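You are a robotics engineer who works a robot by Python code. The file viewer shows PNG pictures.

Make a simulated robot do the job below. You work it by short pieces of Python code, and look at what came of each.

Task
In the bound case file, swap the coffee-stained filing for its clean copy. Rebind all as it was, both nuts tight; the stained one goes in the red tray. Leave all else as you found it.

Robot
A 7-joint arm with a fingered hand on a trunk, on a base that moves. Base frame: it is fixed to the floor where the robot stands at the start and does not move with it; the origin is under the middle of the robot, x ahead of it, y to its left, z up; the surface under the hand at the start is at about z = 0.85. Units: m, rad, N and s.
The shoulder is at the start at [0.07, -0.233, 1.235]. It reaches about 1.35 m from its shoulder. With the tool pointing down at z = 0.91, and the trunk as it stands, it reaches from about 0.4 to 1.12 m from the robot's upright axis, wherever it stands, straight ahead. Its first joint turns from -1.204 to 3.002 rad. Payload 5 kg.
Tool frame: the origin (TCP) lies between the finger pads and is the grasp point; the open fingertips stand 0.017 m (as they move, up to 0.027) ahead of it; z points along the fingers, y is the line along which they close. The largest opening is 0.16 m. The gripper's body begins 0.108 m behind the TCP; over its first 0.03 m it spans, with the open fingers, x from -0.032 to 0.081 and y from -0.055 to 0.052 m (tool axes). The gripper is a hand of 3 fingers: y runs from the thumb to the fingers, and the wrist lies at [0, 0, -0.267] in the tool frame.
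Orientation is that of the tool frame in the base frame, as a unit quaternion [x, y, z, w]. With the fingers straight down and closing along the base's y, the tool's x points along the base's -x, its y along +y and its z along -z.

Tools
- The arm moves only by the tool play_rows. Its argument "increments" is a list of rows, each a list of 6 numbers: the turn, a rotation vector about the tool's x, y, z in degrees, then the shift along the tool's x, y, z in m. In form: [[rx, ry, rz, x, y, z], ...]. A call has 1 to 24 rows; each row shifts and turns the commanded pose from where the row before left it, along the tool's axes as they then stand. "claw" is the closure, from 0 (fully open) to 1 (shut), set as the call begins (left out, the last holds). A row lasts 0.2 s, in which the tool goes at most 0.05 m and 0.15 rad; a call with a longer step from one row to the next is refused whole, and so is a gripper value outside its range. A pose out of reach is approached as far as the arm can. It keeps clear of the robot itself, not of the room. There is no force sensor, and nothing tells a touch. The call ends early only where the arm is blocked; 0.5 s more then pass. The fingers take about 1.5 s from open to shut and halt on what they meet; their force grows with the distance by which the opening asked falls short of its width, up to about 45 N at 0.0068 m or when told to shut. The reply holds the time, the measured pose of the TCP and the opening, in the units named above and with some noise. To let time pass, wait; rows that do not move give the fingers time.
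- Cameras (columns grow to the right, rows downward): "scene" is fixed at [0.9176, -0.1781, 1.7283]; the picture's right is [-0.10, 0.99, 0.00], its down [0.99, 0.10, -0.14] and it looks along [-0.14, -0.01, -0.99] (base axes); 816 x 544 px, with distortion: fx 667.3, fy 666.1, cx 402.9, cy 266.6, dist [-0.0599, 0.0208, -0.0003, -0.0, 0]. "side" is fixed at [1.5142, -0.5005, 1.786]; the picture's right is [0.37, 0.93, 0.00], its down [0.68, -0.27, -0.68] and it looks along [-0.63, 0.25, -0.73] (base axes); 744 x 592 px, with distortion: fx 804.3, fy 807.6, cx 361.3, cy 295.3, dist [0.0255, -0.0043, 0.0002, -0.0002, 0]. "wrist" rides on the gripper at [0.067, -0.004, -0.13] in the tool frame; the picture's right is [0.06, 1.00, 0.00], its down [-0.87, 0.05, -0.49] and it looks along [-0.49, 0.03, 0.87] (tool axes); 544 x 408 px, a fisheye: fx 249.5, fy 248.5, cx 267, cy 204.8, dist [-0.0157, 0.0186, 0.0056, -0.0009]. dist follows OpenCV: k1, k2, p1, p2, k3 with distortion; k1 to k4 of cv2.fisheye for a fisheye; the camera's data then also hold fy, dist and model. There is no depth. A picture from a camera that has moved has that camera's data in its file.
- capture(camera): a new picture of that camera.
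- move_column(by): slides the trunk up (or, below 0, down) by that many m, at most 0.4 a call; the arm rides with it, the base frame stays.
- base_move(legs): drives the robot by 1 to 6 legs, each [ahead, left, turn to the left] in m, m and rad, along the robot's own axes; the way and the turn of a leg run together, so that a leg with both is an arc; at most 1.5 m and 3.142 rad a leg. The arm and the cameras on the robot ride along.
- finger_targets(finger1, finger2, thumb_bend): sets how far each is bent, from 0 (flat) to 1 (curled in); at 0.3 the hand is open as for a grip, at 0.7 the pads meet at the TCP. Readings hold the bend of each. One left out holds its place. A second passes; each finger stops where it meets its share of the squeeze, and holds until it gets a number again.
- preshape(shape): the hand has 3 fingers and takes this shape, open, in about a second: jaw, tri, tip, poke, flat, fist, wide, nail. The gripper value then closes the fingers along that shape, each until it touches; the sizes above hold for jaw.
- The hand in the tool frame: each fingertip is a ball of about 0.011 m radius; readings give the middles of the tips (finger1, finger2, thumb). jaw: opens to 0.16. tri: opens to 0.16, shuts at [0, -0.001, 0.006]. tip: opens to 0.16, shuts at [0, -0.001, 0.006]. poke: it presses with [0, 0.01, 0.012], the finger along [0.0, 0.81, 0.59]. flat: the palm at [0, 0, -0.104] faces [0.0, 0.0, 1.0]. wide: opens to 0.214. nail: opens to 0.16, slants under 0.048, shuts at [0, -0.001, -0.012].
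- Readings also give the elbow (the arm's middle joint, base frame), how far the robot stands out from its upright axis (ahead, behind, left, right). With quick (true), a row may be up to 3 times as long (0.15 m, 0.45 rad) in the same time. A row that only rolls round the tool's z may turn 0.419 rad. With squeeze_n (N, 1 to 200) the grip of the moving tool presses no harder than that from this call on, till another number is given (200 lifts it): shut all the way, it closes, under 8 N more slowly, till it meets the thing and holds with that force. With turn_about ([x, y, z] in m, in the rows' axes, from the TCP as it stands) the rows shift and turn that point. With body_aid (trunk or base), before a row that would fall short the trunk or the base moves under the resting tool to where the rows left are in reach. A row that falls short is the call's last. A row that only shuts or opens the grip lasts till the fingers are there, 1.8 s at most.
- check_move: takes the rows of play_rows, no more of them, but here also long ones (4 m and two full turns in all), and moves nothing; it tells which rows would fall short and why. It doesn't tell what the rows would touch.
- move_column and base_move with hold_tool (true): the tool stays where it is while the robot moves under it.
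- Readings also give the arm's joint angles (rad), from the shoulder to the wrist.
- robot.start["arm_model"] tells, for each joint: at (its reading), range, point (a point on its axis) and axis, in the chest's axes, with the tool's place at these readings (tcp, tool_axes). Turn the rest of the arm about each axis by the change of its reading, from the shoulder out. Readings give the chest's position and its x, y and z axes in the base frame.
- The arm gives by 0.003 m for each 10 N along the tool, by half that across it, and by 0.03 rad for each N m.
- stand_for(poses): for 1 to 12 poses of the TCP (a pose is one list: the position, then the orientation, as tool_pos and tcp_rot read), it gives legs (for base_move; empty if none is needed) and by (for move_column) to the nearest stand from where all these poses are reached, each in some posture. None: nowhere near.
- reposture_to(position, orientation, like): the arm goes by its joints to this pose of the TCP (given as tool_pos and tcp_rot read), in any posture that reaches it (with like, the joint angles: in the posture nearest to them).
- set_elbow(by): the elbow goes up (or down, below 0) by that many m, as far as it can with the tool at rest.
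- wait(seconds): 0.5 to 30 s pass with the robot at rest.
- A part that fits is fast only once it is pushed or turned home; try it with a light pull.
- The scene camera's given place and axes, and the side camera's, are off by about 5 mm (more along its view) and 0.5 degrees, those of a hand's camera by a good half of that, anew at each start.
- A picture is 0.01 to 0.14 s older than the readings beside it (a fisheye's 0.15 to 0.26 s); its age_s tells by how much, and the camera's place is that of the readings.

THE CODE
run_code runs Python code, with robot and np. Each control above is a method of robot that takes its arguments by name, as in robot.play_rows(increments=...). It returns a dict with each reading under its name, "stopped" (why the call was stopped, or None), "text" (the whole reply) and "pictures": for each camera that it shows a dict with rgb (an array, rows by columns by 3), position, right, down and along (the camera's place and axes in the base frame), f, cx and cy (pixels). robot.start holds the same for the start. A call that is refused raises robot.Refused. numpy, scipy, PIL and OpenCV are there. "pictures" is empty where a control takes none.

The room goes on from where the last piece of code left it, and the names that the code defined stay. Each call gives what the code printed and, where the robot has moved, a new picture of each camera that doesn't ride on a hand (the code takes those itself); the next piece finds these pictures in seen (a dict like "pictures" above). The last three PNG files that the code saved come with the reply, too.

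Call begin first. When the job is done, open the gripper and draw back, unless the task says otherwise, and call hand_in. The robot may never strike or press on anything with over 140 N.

Request:
begin()

```text
The code runs in /workdir/runs/start0.
t: 0.0
tool_pos: [0.6886, -0.2402, 1.0698]
tcp_rot: [0.0, 1.0, 0.0, -0.001]
finger_gap: 0.1599
shape: jaw
bend: [0.3, 0.3, 0.3]
fingertips: [[0.0148, 0.091, 0.0069], [-0.0152, 0.0903, 0.0079], [0.0002, -0.0923, 0.0052]]
joint angles: [2.136, 0.754, -1.915, 1.988, -1.463, 0.387, 1.185]
elbow: [0.4443, -0.592, 1.4583]
trunk travel left (down, up): [-0.625, 0.315]
robot x, y, heading: [-0.0002, 0.002, -0.001]
stands out: [0.749, 0.28, 0.28, 0.689]
chest position: [0.005, -0.0052, 1.2339]
chest axes: [[1.0, 0.0, -0.0042], [0.0, 1.0, 0.0041], [0.0042, -0.0041, 1.0]]
at 0 s; pictures: scene, side
```

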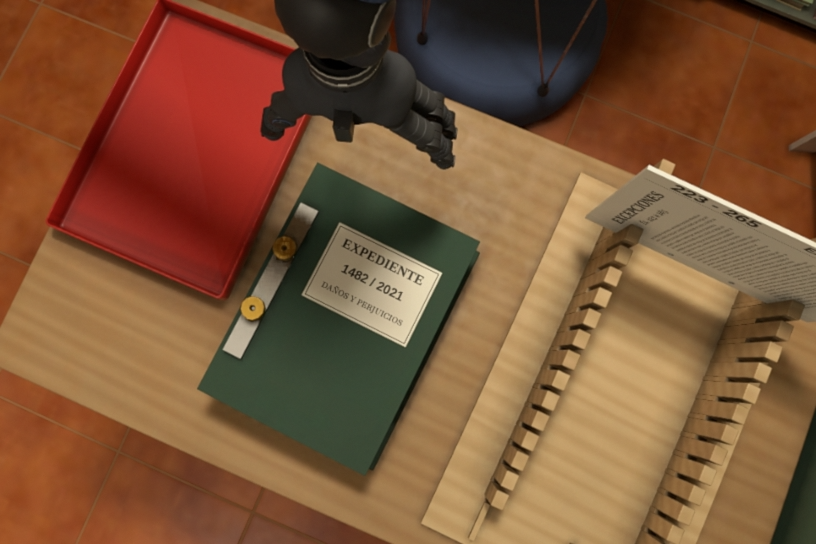

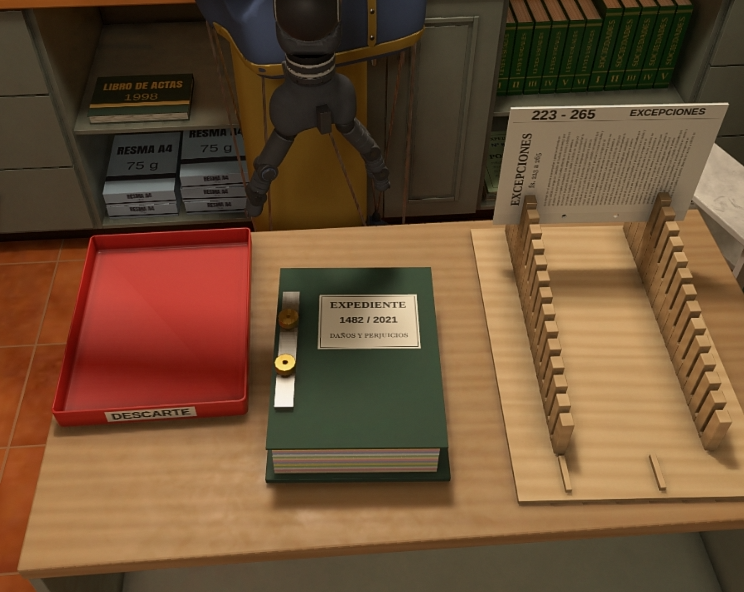

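```python
import cv2, json
from PIL import Image
print({k:(v if k not in('pictures',) else None) for k,v in robot.start.items()})
def save(name,rgb,crop=None,s=1):
    im=Image.fromarray(rgb)
    if crop: im=im.crop(crop)
    if s!=1: im=im.resize((int(im.width*s),int(im.height*s)),Image.BICUBIC)
    im.save(name)
r=robot.capture(camera='wrist')
print({k:v for k,v in r['pictures']['wrist'].items() if k!='rgb'})
save('w.png',r['pictures']['wrist']['rgb'],s=2)
P0=robot.start['pictures']
for c in P0: print(c,{k:v for k,v in P0[c].items() if k!='rgb'})
save('a.png',P0['side']['rgb'],(220,230,500,520),4)
save('b.png',P0['side']['rgb'],(450,80,744,520),3)
```

```text
{'stopped': None, 'text': 't: 0.0\ntool_pos: [0.6886, -0.2402, 1.0698]\ntcp_rot: [0.0, 1.0, 0.0, -0.001]\nfinger_gap: 0.1599\nshape: jaw\nbend: [0.3, 0.3, 0.3]\nfingertips: [[0.0148, 0.091, 0.0069], [-0.0152, 0.0903, 0.0079], [0.0002, -0.0923, 0.0052]]\njoint angles: [2.136, 0.754, -1.915, 1.988, -1.463, 0.387, 1.185]\nelbow: [0.4443, -0.592, 1.4583]\ntrunk travel left (down, up): [-0.625, 0.315]\nrobot x, y, heading: [-0.0002, 0.002, -0.001]\nstands out: [0.749, 0.28, 0.28, 0.689]\nchest position: [0.005, -0.0052, 1.2339]\nchest axes: [[1.0, 0.0, -0.0042], [0.0, 1.0, 0.0041], [0.0042, -0.0041, 1.0]]', 't': 0.0, 'tool_pos': [0.6886, -0.2402, 1.0698], 'tcp_rot': [0.0, 1.0, 0.0, -0.001], 'finger_gap': 0.1599, 'shape': 'jaw', 'bend': [0.3, 0.3, 0.3], 'fingertips': [[0.0148, 0.091, 0.0069], [-0.0152, 0.0903, 0.0079], [0.0002, -0.0923, 0.0052]], 'joint angles': [2.136, 0.754, -1.915, 1.988, -1.463, 0.387, 1.185], 'elbow': [0.4443, -0.592, 1.4583], 'trunk travel left (down, up)': [-0.625, 0.315], 'robot x, y, heading': [-0.0002, 0.002, -0.001], 'stands out': [0.749, 0.28, 0.28, 0.689], 'chest position': [0.005, -0.0052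, 1.2339], 'chest axes': [[1.0, 0.0, -0.0042], [0.0, 1.0, 0.0041], [0.0042, -0.0041, 1.0]], 'pictures': None, 'arm_model': {'at': [2.13628, 0.75416, -1.91428, 1.98776, -1.46206, 0.38764, 1.18421], 'range': [[-1.15192, 2.96706], [-0.40143, 2.56563], [-2.56563, 2.56563], [0.03491, 2.51327], [-1.46608, 1.46608], [-2.00713, 2.00713], [-3.00197, 3.00197]], 'point': [[0.0648, -0.1402, 0.0014], [0.0648, -0.2281, 0.0018], [0.1682, -0.3432, 0.0685], [0.4368, -0.5859, 0.2264], [0.6446, -0.2153, 0.1968], [0.6782, -0.2294, 0.1099], [0.6786, -0.2298, 0.0549]], 'axis': [[0.0, -1.0, 0.0041], [0.5393, -0.0035, -0.8421], [0.6137, -0.6831, 0.3959], [-0.3137, 0.2492, 0.9162], [0.8546, -0.3466, 0.3868], [0.3774, 0.926, -0.0041], [0.0074, -0.0074, -0.9999]], 'slides': [False, False, False, False, False, False, False], 'tcp': [0.6802, -0.2314, -0.1568], 'tool_axes': [[-1.0, 0.0004, -0.0074], [0.0005, 1.0, -0.0074], [0.0074, -0.0074, -0.9999]]}}
{'position': array([ 0.6222, -0.2441,  1.1989]), 'right': array([-6.170e-02,  9.981e-01, -4.000e-04]), 'down': array([0.8697, 0.0541, 0.4906]), 'along': array([ 0.4896,  0.0299, -0.8714]), 'f': 249.5, 'cx': 267.0, 'cy': 204.8, 'fy': 248.5, 'dist': array([-0.0157,  0.0186,  0.0056, -0.0009]), 'model': 'fisheye', 'age_s': 0.236}
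scene {'position': array([ 0.9176, -0.1781,  1.7283]), 'right': array([-0.0994,  0.995 ,  0.    ]), 'down': array([ 0.9853,  0.0984, -0.1397]), 'along': array([-0.139 , -0.0139, -0.9902]), 'f': 667.3, 'cx': 402.9, 'cy': 266.6, 'fy': 666.1, 'dist': array([-0.0599,  0.0208, -0.0003, -0.    ,  0.    ]), 'model': 'radial', 'age_s': 0.047}
wrist {'position': array([ 0.6222, -0.2441,  1.1989]), 'right': array([-6.170e-02,  9.981e-01, -4.000e-04]), 'down': array([0.8697, 0.0541, 0.4906]), 'along': array([ 0.4896,  0.0299, -0.8714]), 'f': 249.5, 'cx': 267.0, 'cy': 204.8, 'fy': 248.5, 'dist': array([-0.0157,  0.0186,  0.0056, -0.0009]), 'model': 'fisheye', 'age_s': 0.236}
side {'position': array([ 1.5142, -0.5005,  1.786 ]), 'right': array([0.3693, 0.9293, 0.    ]), 'down': array([ 0.6801, -0.2702, -0.6815]), 'along': array([-0.6333,  0.2516, -0.7319]), 'f': 804.3, 'cx': 361.3, 'cy': 295.3, 'fy': 807.6, 'dist': array([ 0.0255, -0.0043,  0.0002, -0.0002,  0.    ]), 'model': 'radial', 'age_s': 0.039}
at 0 s; pictures: w.png, a.png, b.png
```

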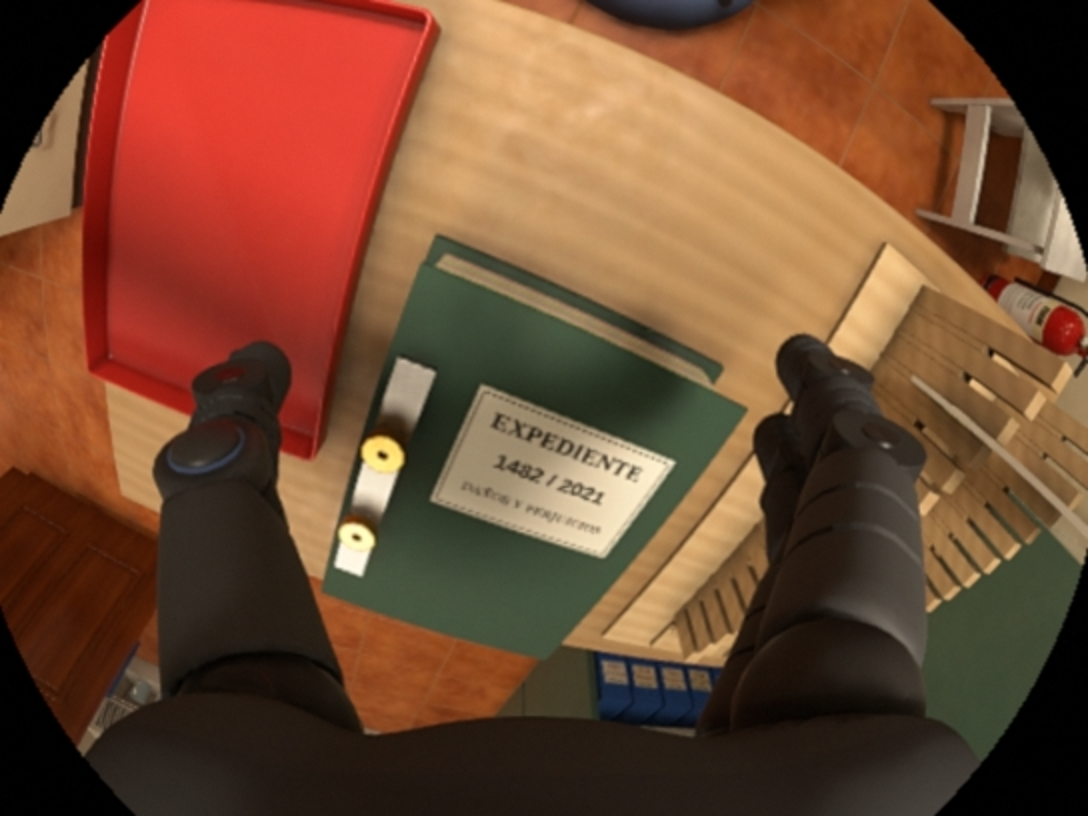

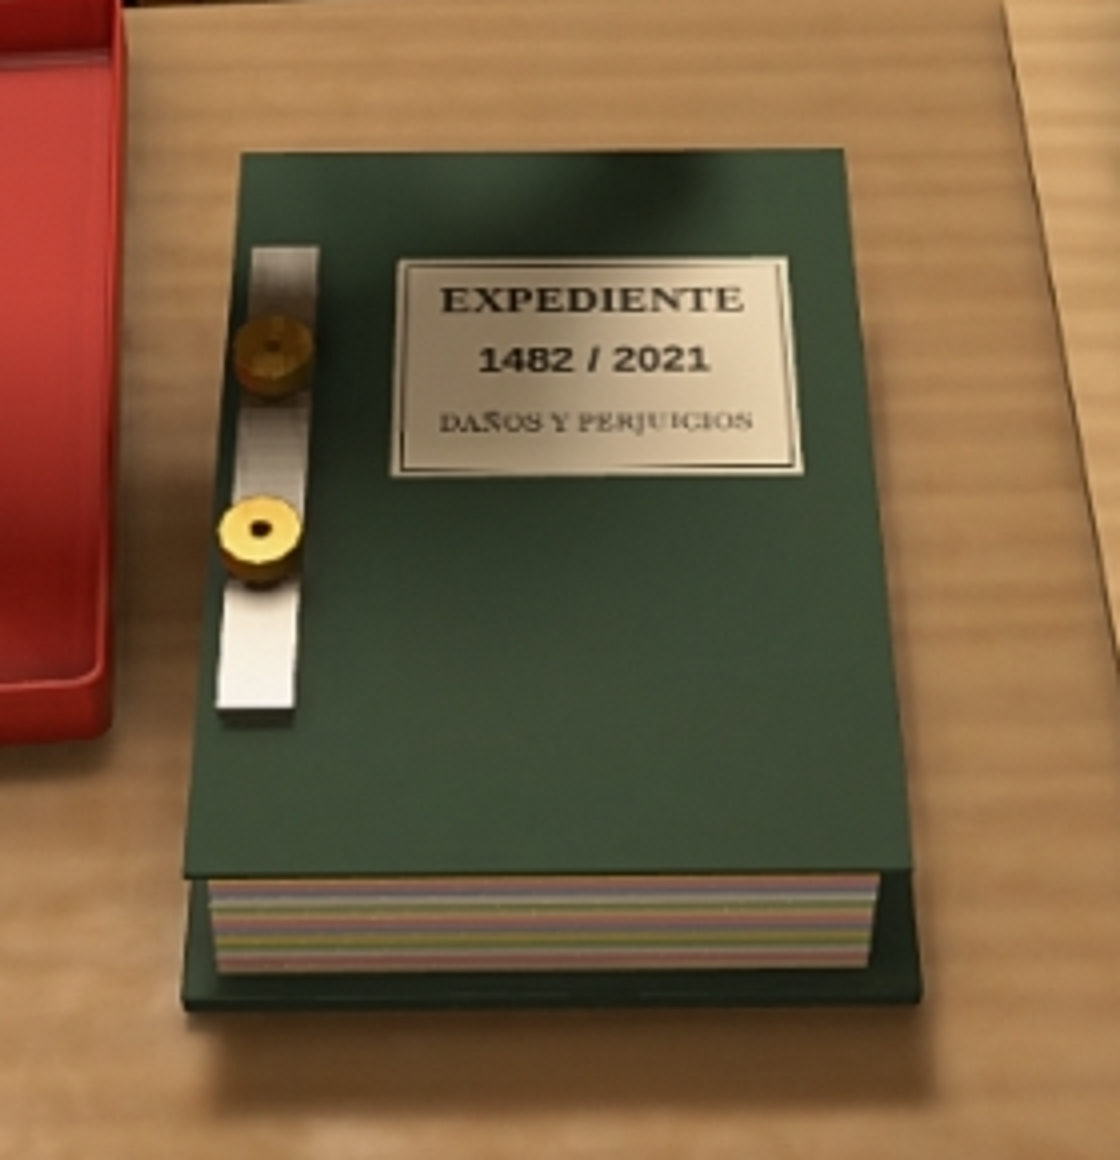

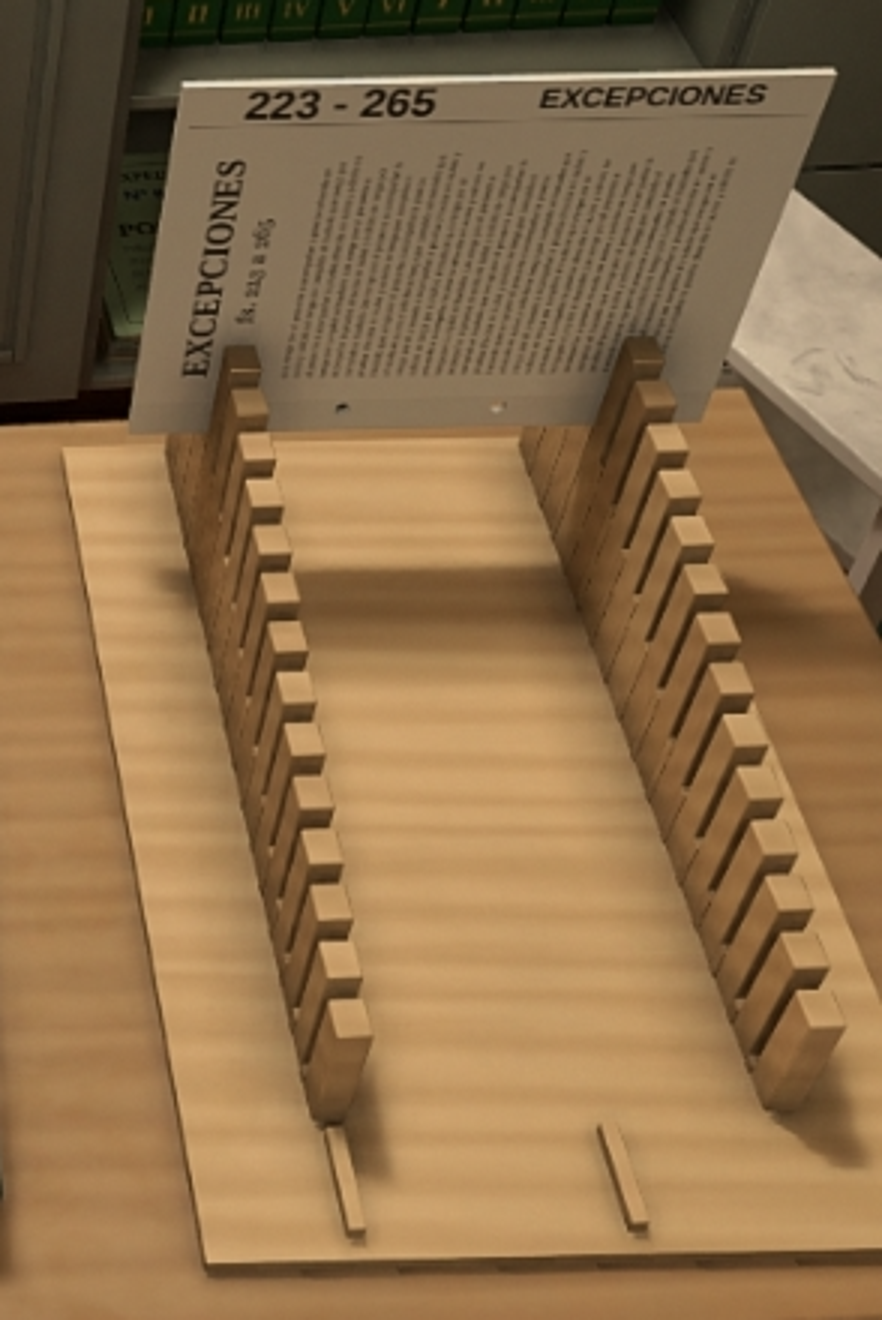

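```python
from scipy.spatial.transform import Rotation as Rot
from scipy.optimize import least_squares
np.set_printoptions(precision=4,suppress=True,linewidth=160)
def Kmat(c): return np.array([[c['f'],0,c['cx']],[0,c.get('fy',c['f']),c['cy']],[0,0,1.]])
def Rc(c): return np.array([c['right'],c['down'],c['along']],float)
def ray(c,uv):
    p=np.array(uv,float).reshape(-1,1,2)
    if c.get('model')=='fisheye': n=cv2.fisheye.undistortPoints(p,Kmat(c),np.array(c['dist'],float))
    else: n=cv2.undistortPoints(p,Kmat(c),np.array(c['dist'],float))
    n=n.reshape(-1,2); d=np.c_[n,np.ones(len(n))]@Rc(c); d/=np.linalg.norm(d,axis=1)[:,None]
    return d[0] if np.ndim(uv)==1 else d
def proj(c,X):
    X=np.array(X,float); one=X.ndim==1; Y=(X.reshape(-1,3)-c['position'])@Rc(c).T
    if c.get('model')=='fisheye':
        r=np.hypot(Y[:,0],Y[:,1])+1e-12; th=np.arctan2(r,Y[:,2]); k=c['dist']
        td=th*(1+k[0]*th**2+k[1]*th**4+k[2]*th**6+k[3]*th**8)
        u=np.c_[c['f']*td*Y[:,0]/r+c['cx'],c['fy']*td*Y[:,1]/r+c['cy']]
    else:
        u=cv2.projectPoints(Y,np.zeros(3),np.zeros(3),Kmat(c),np.array(c['dist'],float))[0].reshape(-1,2)
    return u[0] if one else u
def onz(c,uv,z):
    d=ray(c,uv); o=np.array(c['position']); 
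    if d.ndim==1: return o+d*(z-o[2])/d[2]
    return o+d*((z-o[2])/d[:,2])[:,None]
def tri(obs):
    A=np.zeros((3,3));b=np.zeros(3)
    for c,uv in obs:
        d=ray(c,uv);M=np.eye(3)-np.outer(d,d);A+=M;b+=M@c['position']
    X=np.linalg.solve(A,b)
    return X,[np.round(proj(c,X)-uv,1) for c,uv in obs]
W0=r['pictures']['wrist'];SC=P0['scene'];SD=P0['side']
pts={'cTL':[(318,163),(280.3,268.3),(213,131.5)],'cTR':[(479,240),(431,267.2),(373,204.5)],'cBL':[(198,388),(266,449),(162,296)],'cBR':[(369,472),(448,447.5),(272,329.5)],
'nut1':[(284.5,247),(288.3,316.5),(191,227)],'nut2':[(252,308),(285,362),(178,268.5)]}
for k,v in pts.items(): print(k,tri([(SC,v[0]),(SD,v[1])]),tri([(SC,v[0]),(SD,v[1]),(W0,v[2])]))
save('a.png',SC['rgb'],(180,140,500,500),3)
save('b.png',SC['rgb'],(410,140,816,544),2.5)
```

```text
cTL (array([ 0.692 , -0.3033,  0.9457]), [array([0.7, 0.5]), array([-0.7, -0.1])]) (array([ 0.6851, -0.3019,  0.9354]), [array([ 3.6, -2.3]), array([-0.7,  1.4]), array([-2.5,  2.1])])
cTR (array([ 0.7685, -0.098 ,  0.9435]), [array([3. , 2.1]), array([-3. , -0.2])]) (array([ 0.7639, -0.0964,  0.9348]), [array([ 3.8, -0.3]), array([-3.7,  1.6]), array([0.7, 1.6])])
cBL (array([ 0.9747, -0.4128,  0.9389]), [array([1. , 0.7]), array([-1.1, -0.2])]) (array([ 0.9731, -0.4128,  0.9333]), [array([ 2.7, -0.9]), array([-1.1,  1.2]), array([-0.7,  0.7])])
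cBR (array([ 1.0508, -0.2031,  0.9312]), [array([1.1, 0.8]), array([-1.4, -0. ])]) (array([ 1.0512, -0.2048,  0.9322]), [array([-0.4,  1.1]), array([-2.5,  0.2]), array([1.6, 0. ])])
nut1 (array([ 0.8021, -0.3265,  0.9647]), [array([1.3, 0.9]), array([-1.3, -0.3])]) (array([ 0.7978, -0.3266,  0.9568]), [array([ 2.8, -1.6]), array([-2. ,  1.4]), array([-0.1,  1.8])])
nut2 (array([ 0.8764, -0.3549,  0.9662]), [array([1.1, 0.8]), array([-1.2, -0.2])]) (array([ 0.8725, -0.3553,  0.9574]), [array([ 2.8, -2. ]), array([-2. ,  1.9]), array([-0. ,  1.7])])
at 0 s; pictures: a.png, b.png
```

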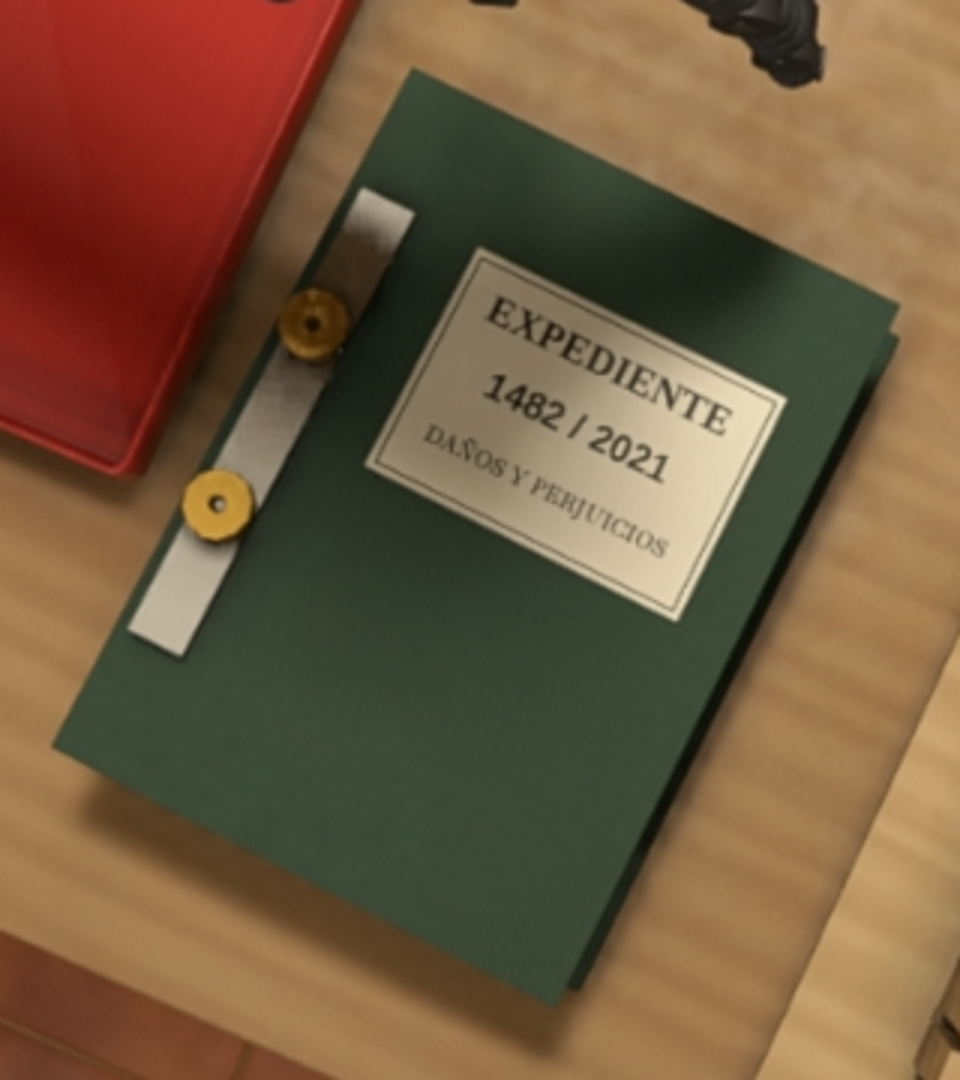

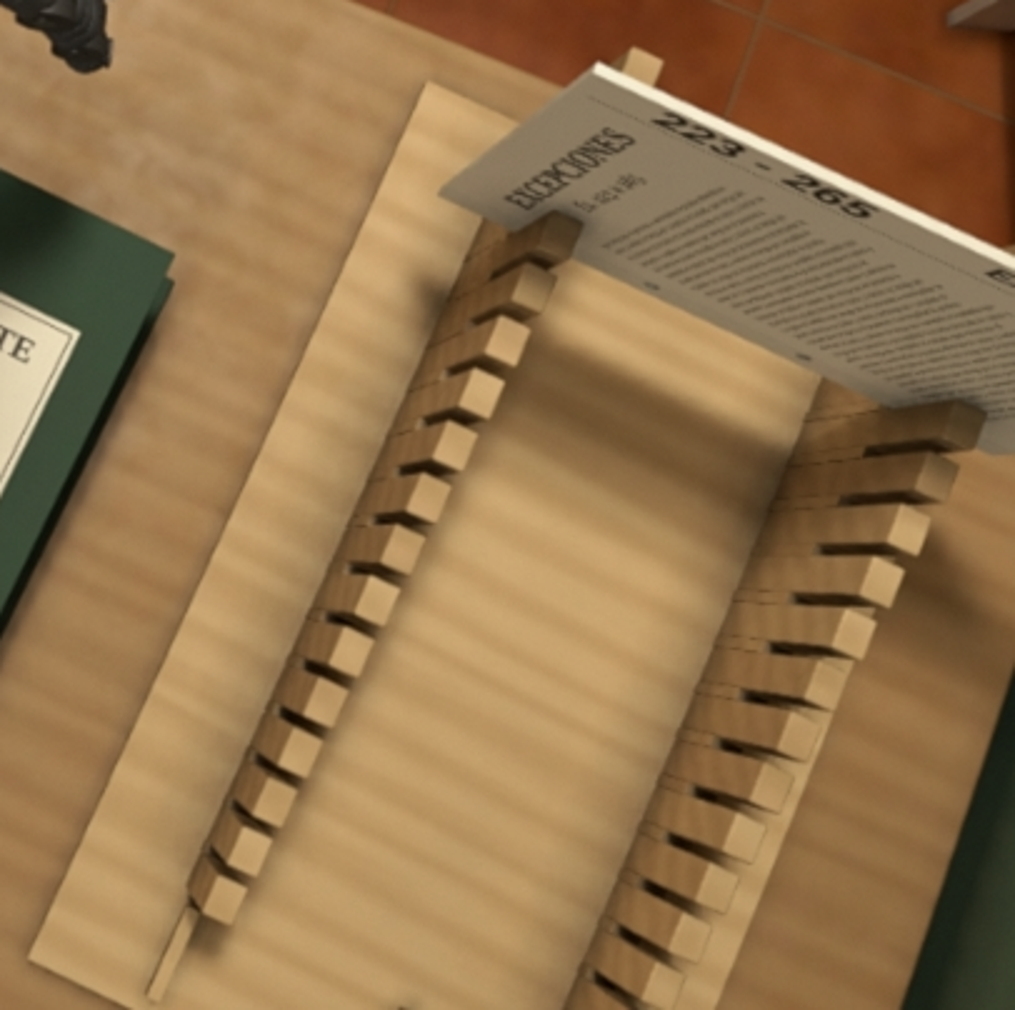

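```python
import time
TH=np.radians(-20.7)
U=np.array([np.cos(TH),np.sin(TH),0]);V=np.array([-np.sin(TH),np.cos(TH),0]);Z=np.array([0,0,1.])
RT=np.c_[U,V,Z]
def T2B(p): return np.array(p,float)@RT.T
def B2T(p): return np.array(p,float)@RT
def frame(z,y):
    "tool z and y directions in table frame -> rotation matrix in base"
    z=np.array(z,float);z/=np.linalg.norm(z);y=np.array(y,float);y-=z*(y@z);y/=np.linalg.norm(y)
    return RT@np.c_[np.cross(y,z),y,z]
class S: pass
S.p=np.array(robot.start['tool_pos']);S.R=Rot.from_quat(robot.start['tcp_rot']).as_matrix();S.last=robot.start
def meas(r=None):
    r=r or S.last
    return np.array(r['tool_pos']),Rot.from_quat(r['tcp_rot']).as_matrix()
def plan(wps,p0=None,R0=None,step=0.04,ang=0.13):
    p=S.p.copy() if p0 is None else p0.copy();R=S.R.copy() if R0 is None else R0.copy();rows=[];poses=[]
    for (p1,R1) in wps:
        if R1 is None: R1=R
        rv=Rot.from_matrix(R.T@R1).as_rotvec()
        pure=np.linalg.norm(p1-p)<1e-5 and np.hypot(rv[0],rv[1])<1e-4
        n=max(1,int(np.ceil(max(np.linalg.norm(p1-p)/step,np.linalg.norm(rv)/ang)-1e-9)))
        dp=(p1-p)/n;dR=Rot.from_rotvec(rv/n).as_matrix()
        for i in range(n):
            rows.append([float(x) for x in np.r_[np.degrees(rv/n),R.T@dp]]);p=p+dp;R=R@dR;poses.append((p.copy(),R.copy()))
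    return rows,poses
def status(r=None):
    r=r or S.last;p,R=meas(r)
    print('t',r['t'],'T',B2T(p),'err mm',np.round(B2T(p-S.p)*1000,1),'deg',np.round(np.degrees(B2T(Rot.from_matrix(R@S.R.T).as_rotvec())),2),'gap',r['finger_gap'],'q',r['joint angles'],'stop',r['stopped'])
def go(wps,step=0.04,ang=0.13,quiet=False,**kw):
    "wps: list of (pos in table frame, R base or None)"
    rows,poses=plan([(T2B(p),R) for p,R in wps],step=step,ang=ang)
    for i in range(0,len(rows),24):
        r=robot.play_rows(increments=rows[i:i+24],**kw);S.last=r
        S.p,S.R=poses[min(i+24,len(rows))-1]
        if r['stopped']:
            print('STOPPED',r['text']);status(r);S.p,S.R=meas(r);return False
    if not quiet: status()
    return True
def chk(wps,p0=None,R0=None):
    rows,_=plan([(T2B(p),R) for p,R in wps],step=0.5,ang=1.0)
    r=robot.check_move(increments=rows);print(r['text']);return r
def cur(): return B2T(S.p)
def cap(name=None,s=2,cam='wrist',crop=None):
    r=robot.capture(camera=cam);c=r['pictures'][cam];c['r']={k:v for k,v in r.items() if k!='pictures'};S.last=r if 'tool_pos' in r else S.last
    if name: save(name,c['rgb'],crop,s)
    return c
for k,v in pts.items(): print(k,B2T(tri([(SC,v[0]),(SD,v[1]),(W0,v[2])])[0]))
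for i in range(4):
    r=robot.wait(seconds=0.5);print(r['tool_pos'],r['tcp_rot'],r['joint angles'])
print(r['text']);print(cur())
print('rack board',B2T(onz(SC,[(581,173),(422,523)],0.858)),B2T(onz(SD,[(471,229),(518,501)],0.858)))
print('table',B2T(onz(SD,[(20,570),(744,524),(250,231),(697,210)],0.85)))
print('tray',B2T(onz(SD,[(90,232),(250,228),(247,402),(53,412)],0.885)),B2T(onz(SC,[(48,222),(223,296)],0.885)))
print('copy',[B2T(tri(o)[0]) for o in ([(SC,(649,166)),(SD,(510.5,107.5))],[(SC,(586,216)),(SD,(493,224))])])
```

```text
cTL [ 0.7476 -0.0402  0.9354]
cTR [0.7486 0.1799 0.9348]
cBL [ 1.0562 -0.0421  0.9333]
cBR [1.0557 0.18   0.9322]
nut1 [ 0.8617 -0.0235  0.9568]
nut2 [ 0.9418 -0.024   0.9574]
[0.6888, -0.2404, 1.0693] [0.0, 1.0, 0.001, -0.001] [2.136, 0.756, -1.915, 1.986, -1.461, 0.387, 1.183]
[0.6887, -0.2404, 1.0693] [0.0, 1.0, 0.001, -0.001] [2.136, 0.756, -1.915, 1.988, -1.461, 0.387, 1.183]
[0.6887, -0.2404, 1.0693] [0.0, 1.0, 0.001, -0.001] [2.136, 0.756, -1.915, 1.988, -1.461, 0.387, 1.183]
[0.6887, -0.2404, 1.0693] [0.0, 1.0, 0.001, -0.001] [2.136, 0.756, -1.915, 1.988, -1.461, 0.387, 1.183]
t: 2.0
tool_pos: [0.6887, -0.2404, 1.0693]
tcp_rot: [0.0, 1.0, 0.001, -0.001]
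finger_gap: 0.1599
shape: jaw
bend: [0.3, 0.3, 0.3]
fingertips: [[0.0148, 0.091, 0.0069], [-0.0152, 0.0903, 0.0079], [0.0002, -0.0923, 0.0052]]
joint angles: [2.136, 0.756, -1.915, 1.988, -1.461, 0.387, 1.183]
elbow: [0.4457, -0.5918, 1.4579]
trunk travel left (down, up): [-0.625, 0.315]
robot x, y, heading: [-0.0002, 0.002, -0.001]
stands out: [0.749, 0.28, 0.28, 0.689]
chest position: [0.005, -0.0052, 1.2339]
chest axes: [[1.0, 0.0, -0.0042], [0.0, 1.0, 0.0041], [0.0042, -0.0041, 1.0]]
[0.7291 0.0187 1.0698]
rack board [[0.5898 0.2618 0.858 ]
 [1.0934 0.27   0.858 ]] [[0.5787 0.2713 0.858 ]
 [1.0887 0.2749 0.858 ]]
table [[ 1.1638 -0.3356  0.85  ]
 [ 1.1194  0.554   0.85  ]
 [ 0.5686 -0.1067  0.85  ]
 [ 0.5283  0.6743  0.85  ]]
tray [[ 0.6052 -0.3628  0.885 ]
 [ 0.5996 -0.1007  0.885 ]
 [ 0.9496 -0.0777  0.885 ]
 [ 0.9609 -0.3366  0.885 ]] [[ 0.9686 -0.3376  0.885 ]
 [ 0.9506 -0.0836  0.885 ]]
copy [array([0.6733, 0.2801, 1.1633]), array([0.6722, 0.2814, 0.9534])]
at 2 s; pictures: scene, side
```

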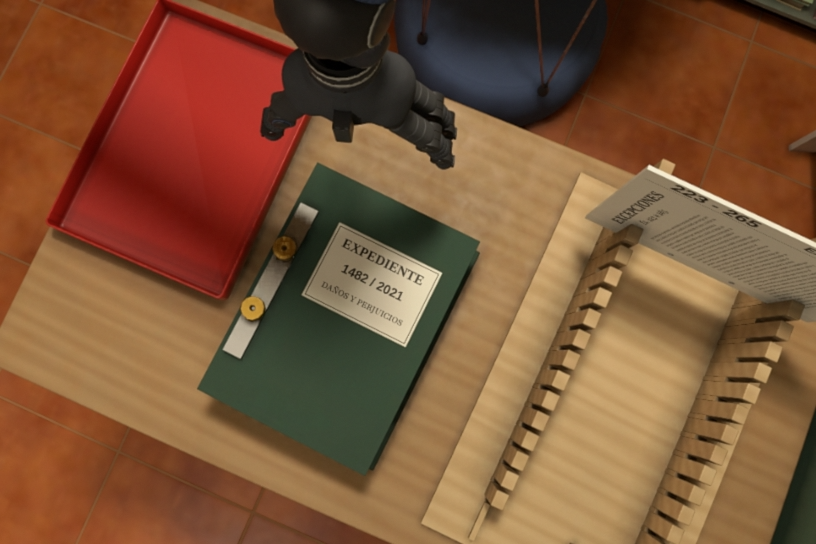

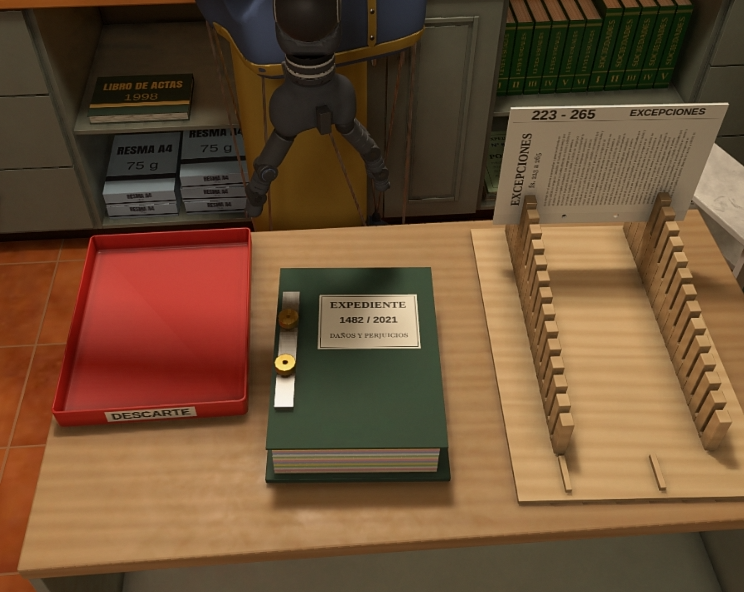

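```python
def tilt(a,yd=(0,1,0),toward=(1,0,0)):
    a=np.radians(a);t=np.array(toward,float)
    return frame(np.sin(a)*t+np.cos(a)*np.array([0,0,-1.]),yd)
R1=tilt(35)
chk([((0.72,0.07,1.05),R1),((0.71,0.07,0.98),R1)])
go([((0.72,0.07,1.05),R1),((0.71,0.07,0.98),R1)])
robot.wait(seconds=0.5)
c1=cap('w.png')
```

```text
every row is in reach
fingertips at the last pose, as now bent (base frame): [[0.713, -0.097, 0.967], [0.736, -0.106, 0.984], [0.659, -0.272, 0.977]]
t 4.8 T [0.7111 0.0719 0.9801] err mm [1.1 1.9 0.1] deg [ 0.09 -0.12  0.18] gap 0.16 q [2.217, 0.452, -2.232, 2.339, -1.264, -0.335, 2.138] stop None
at 5 s; pictures: scene, side, w.png
```

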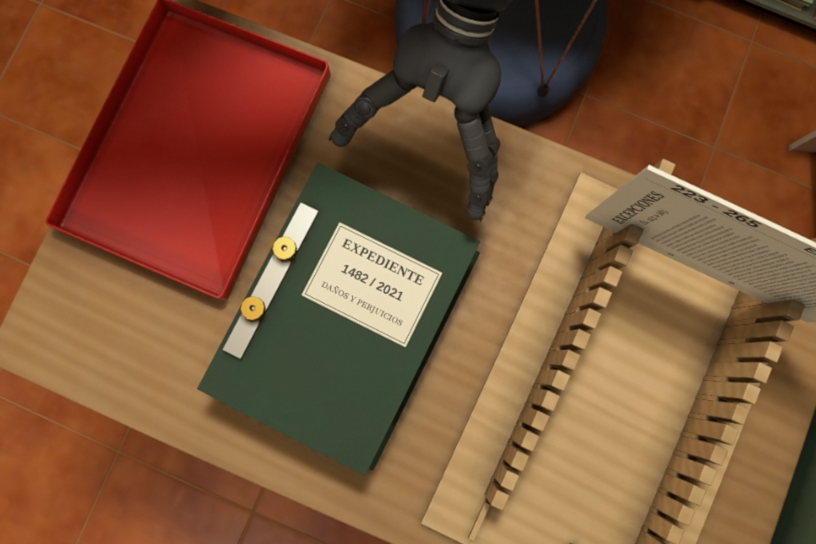

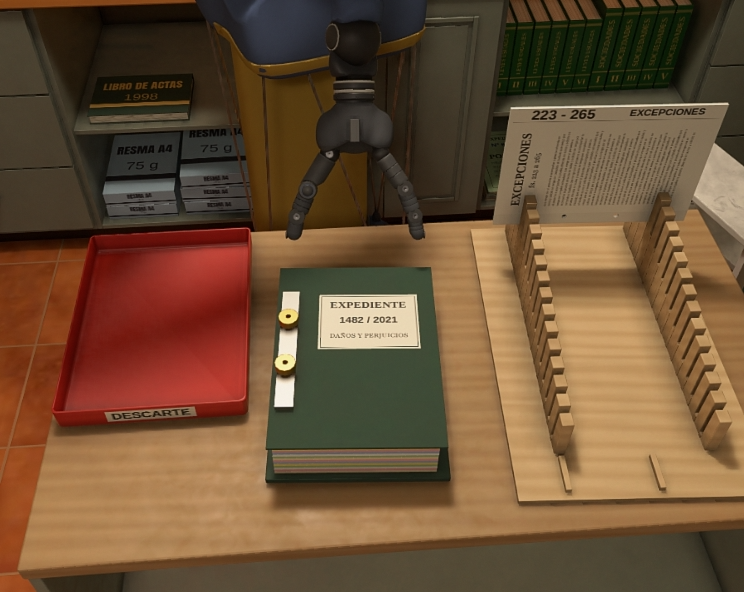

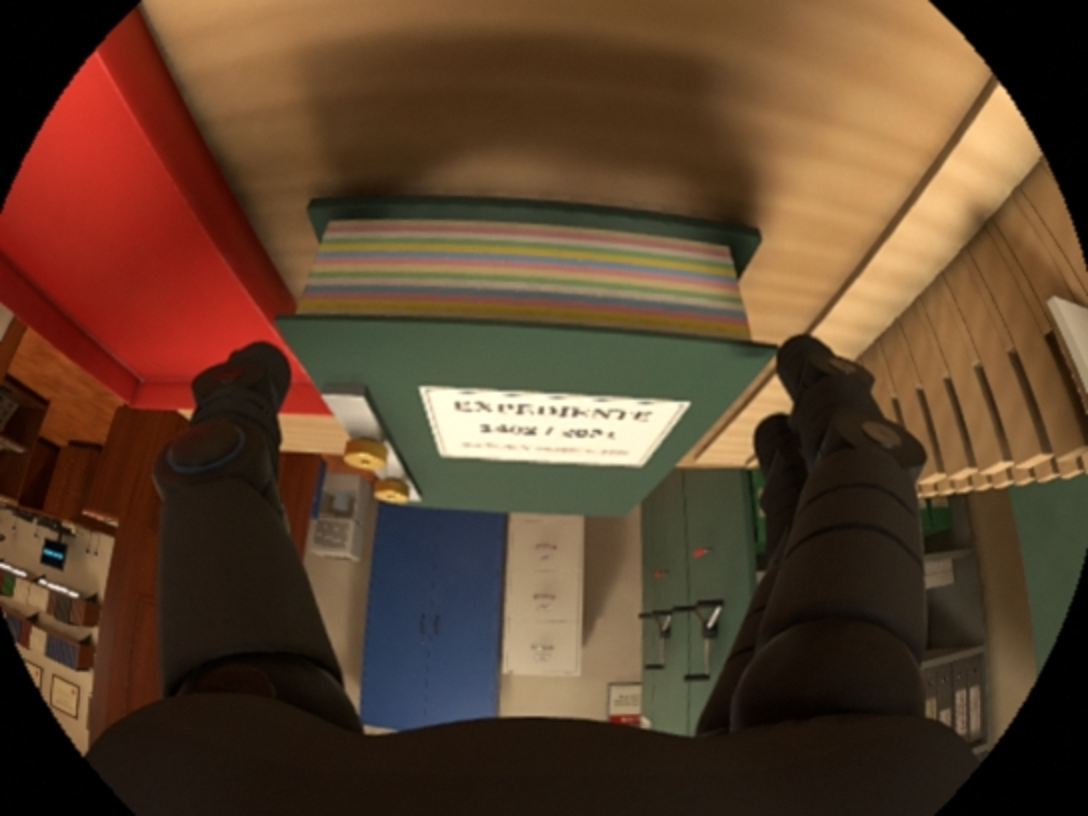

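```python
def ortho(c,o,ax,ay,rx,ry,res=0.0002,name=None,grid=0.01,gain=1.0):
    "plane through o (table frame) with axes ax (image right), ay (image up)"
    xs=np.arange(rx[0],rx[1],res);ys=np.arange(ry[1],ry[0],-res)
    X,Y=np.meshgrid(xs,ys);P=np.array(o,float)+X[...,None]*np.array(ax,float)+Y[...,None]*np.array(ay,float)
    uv=proj(c,T2B(P.reshape(-1,3))).reshape(X.shape+(2,)).astype(np.float32)
    im=cv2.remap(c['rgb'],uv[...,0],uv[...,1],cv2.INTER_CUBIC)
    im=np.clip(im*float(gain),0,255).astype(np.uint8)
    out=im.copy()
    if grid:
        for g in np.arange(np.ceil(rx[0]/grid),np.floor(rx[1]/grid)+1):
            x=int(round((g*grid-rx[0])/res));cv2.line(out,(x,0),(x,10),(0,255,255),1);cv2.line(out,(x,out.shape[0]-10),(x,out.shape[0]),(0,255,255),1);cv2.putText(out,'%d'%round(g*grid*1000),(x-12,24),0,0.38,(0,255,255),1)
        for g in np.arange(np.ceil(ry[0]/grid),np.floor(ry[1]/grid)+1):
            y=int(round((ry[1]-g*grid)/res));cv2.line(out,(0,y),(10,y),(0,255,255),1);cv2.line(out,(out.shape[1]-10,y),(out.shape[1],y),(0,255,255),1);cv2.putText(out,'%d'%round(g*grid*1000),(12,y+4),0,0.38,(0,255,255),1)
    if name: Image.fromarray(out).save(name)
    return out
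ortho(c1,(0.752,0,0),(0,-1,0),(0,0,1),(-0.2,0.06),(0.84,0.97),0.0002,'a.png',gain=1.3)
ortho(SD,(1.05,0,0),(0,1,0),(0,0,1),(-0.06,0.2),(0.84,0.97),0.0002,'b.png',gain=1.3)
print(B2T(c1['position']))
```

```text
[0.5816 0.066  1.0497]
at 5 s; pictures: a.png, b.png
```

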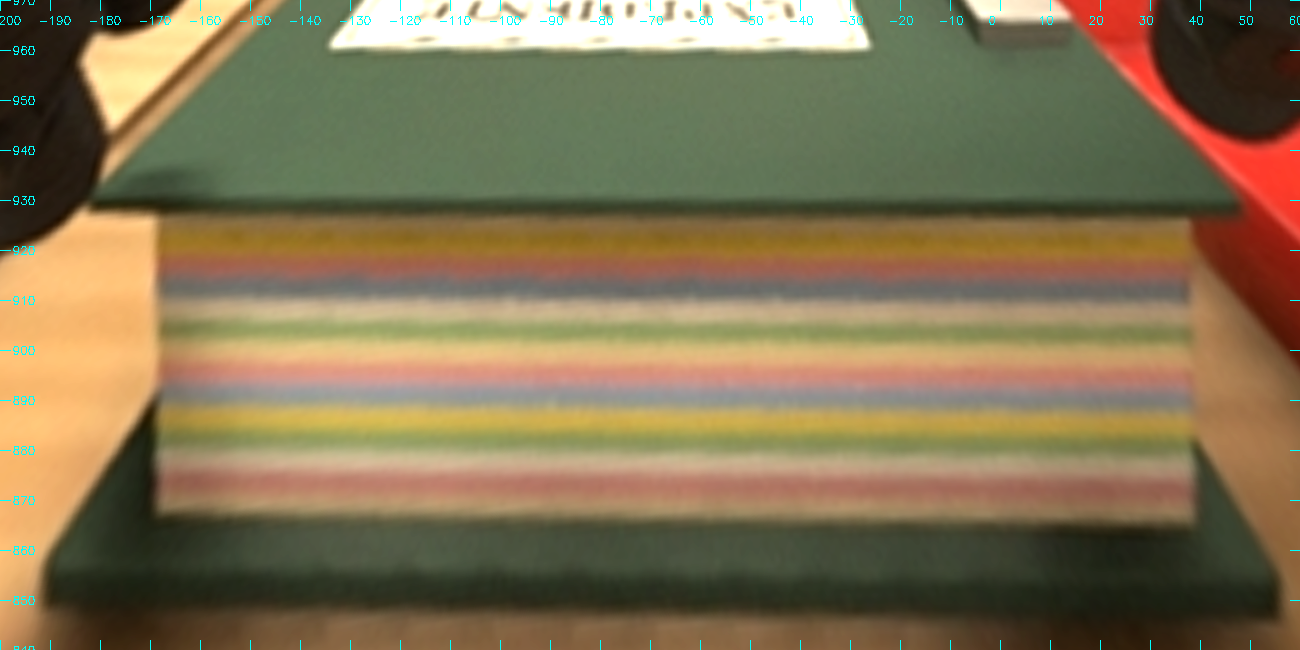

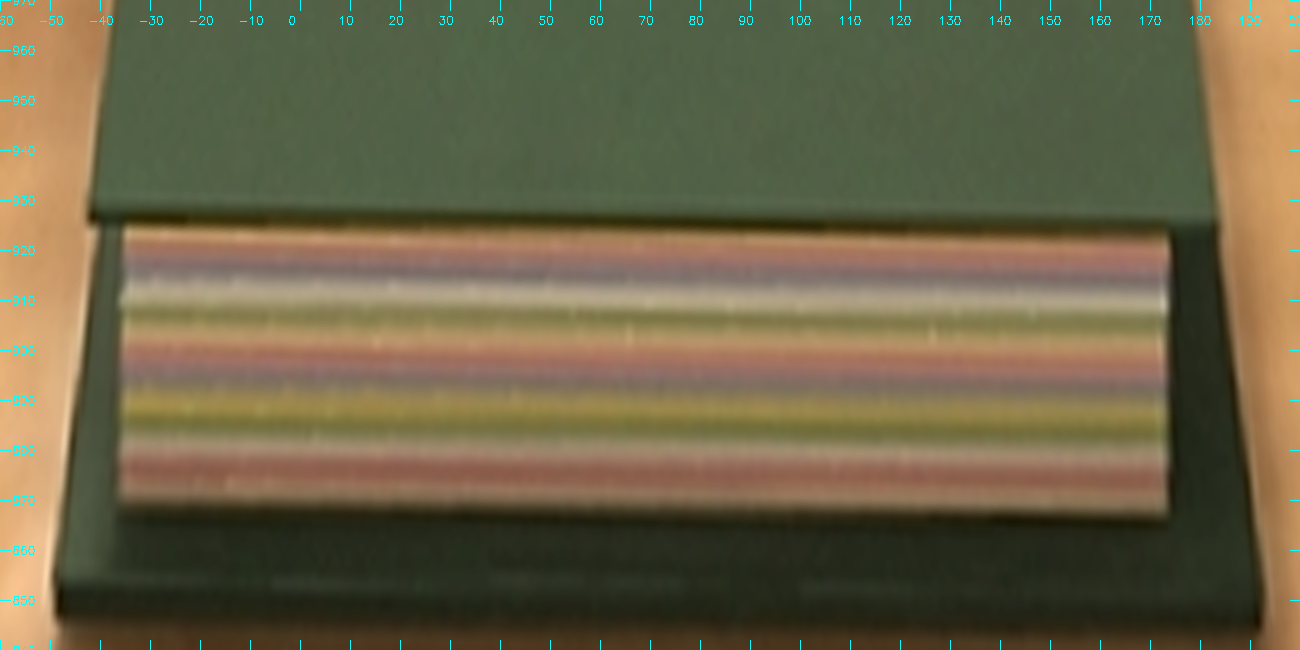

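```python
RD=tilt(0)
go([((0.75,0.05,1.08),R1),((0.85,0.05,1.12),RD)])
for b in (0.2,0.15,0.1,0.05,0.0):
    r=robot.finger_targets(finger1=b,finger2=b,thumb_bend=b);r=robot.wait(seconds=0.5);print(b,r['finger_gap'],r['bend'],r['fingertips'])
c2=cap('w.png')
```

```text
t 7.6 T [0.8477 0.0489 1.1212] err mm [-2.3 -1.1  1.2] deg [-0.    0.    0.19] gap 0.16 q [2.286, 0.56, -2.21, 1.644, -1.318, 0.567, 1.321] stop None
0.2 0.1932 [0.2, 0.2, 0.19] [[0.0148, 0.103, 0.001], [-0.0157, 0.1033, 0.0008], [0.0002, -0.1045, -0.0016]]
0.15 0.2024 [0.15, 0.15, 0.15] [[0.015, 0.1083, -0.0034], [-0.0151, 0.1085, -0.0032], [-0.0004, -0.1078, -0.0038]]
0.1 0.2109 [0.1, 0.1, 0.12] [[0.0153, 0.1155, -0.0066], [-0.0147, 0.115, -0.0077], [-0.0005, -0.1099, -0.0062]]
0.05 0.2183 [0.05, 0.05, 0.06] [[0.0153, 0.1212, -0.0108], [-0.0149, 0.121, -0.0117], [-0.0007, -0.112, -0.0073]]
0.0 0.2269 [0.0, 0.0, 0.0] [[0.0151, 0.127, -0.0172], [-0.0151, 0.1271, -0.0174], [-0.0002, -0.114, -0.0094]]
at 15 s; pictures: scene, side, w.png
```

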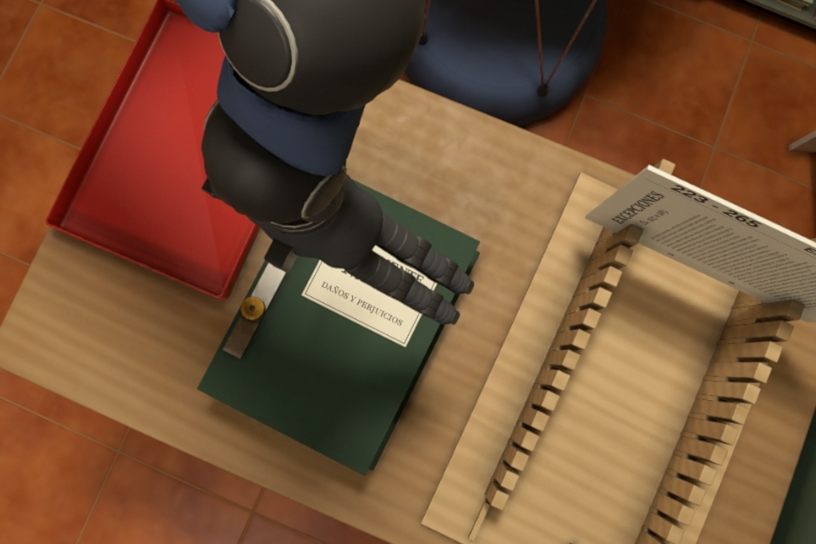

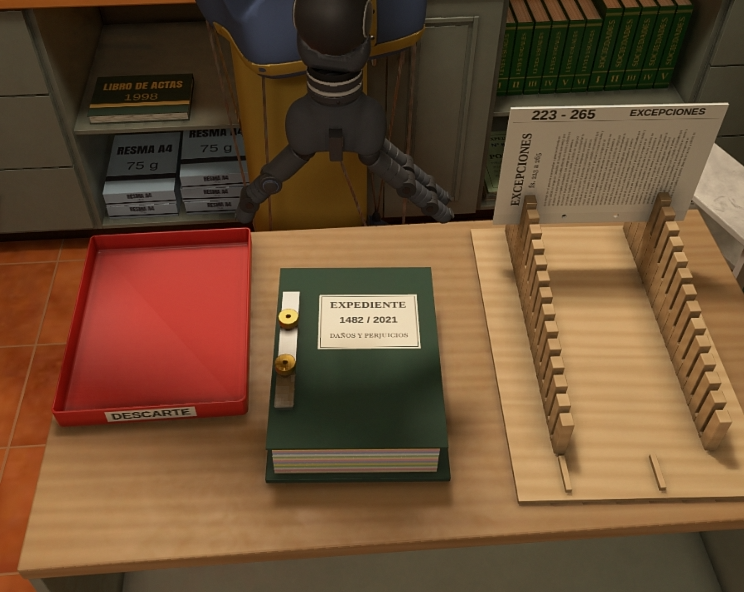

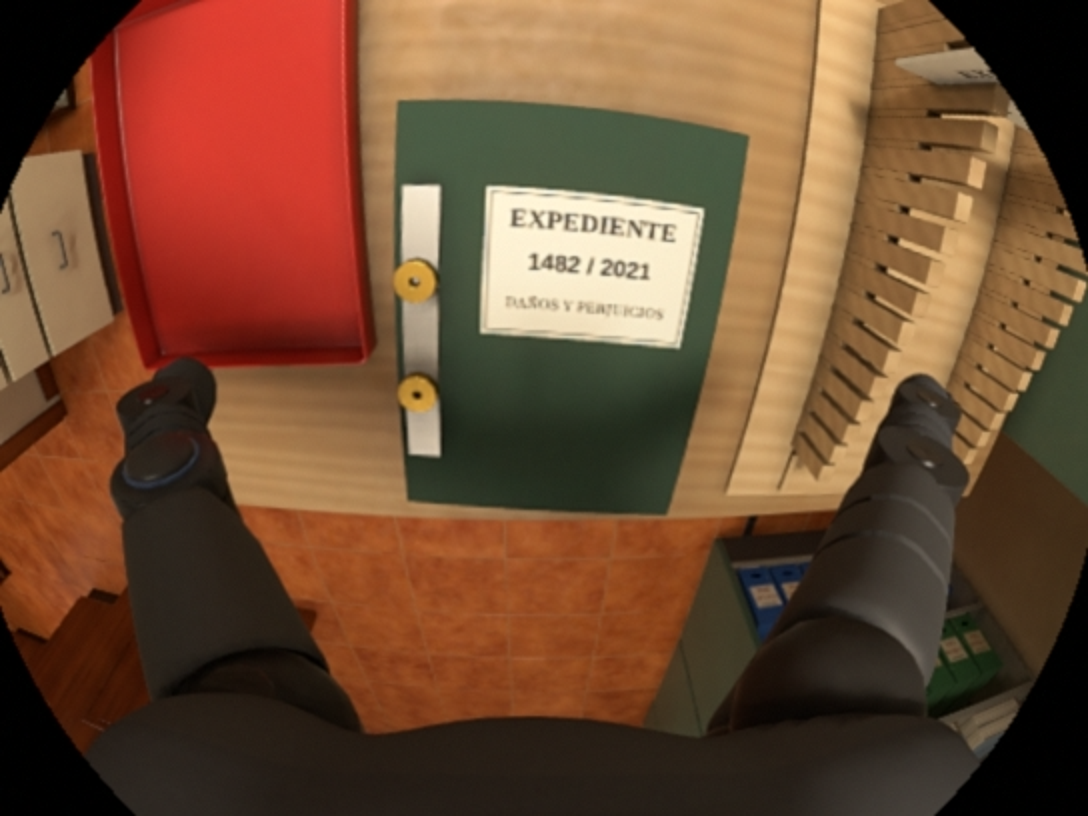

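```python
go([((0.95,0.05,1.15),RD)])
def handview(res=0.0004):
    c=cap(cam='side');p,R=meas()
    return ortho(c,B2T(p),B2T(R[:,1]),-B2T(R[:,2]),(-0.15,0.15),(-0.03,0.14),res,grid=0.02,gain=1.8)
ims=[handview()]
for sh in ('wide','nail'):
    r=robot.preshape(shape=sh);r=robot.wait(seconds=0.7);print(sh,r['finger_gap'],r['bend'],r['fingertips']);ims.append(handview())
Image.fromarray(np.vstack(ims)).save('a.png')
```

```text
t 16.3 T [0.9476 0.0503 1.1506] err mm [-2.4  0.3  0.6] deg [0.05 0.36 0.19] gap 0.2269 q [2.246, 0.443, -2.29, 1.312, -1.367, 0.675, 1.073] stop None
wide 0.214 [0.07, 0.07, 0.0] [[0.0151, 0.1186, -0.0122], [-0.0149, 0.119, -0.0119], [-0.0005, -0.1182, -0.0149]]
nail 0.16 [0.3, 0.3, 0.28] [[0.0151, 0.0909, 0.0064], [-0.0148, 0.0912, 0.0066], [0.0, -0.0922, 0.0053]]
at 19 s; pictures: scene, side, a.png
```

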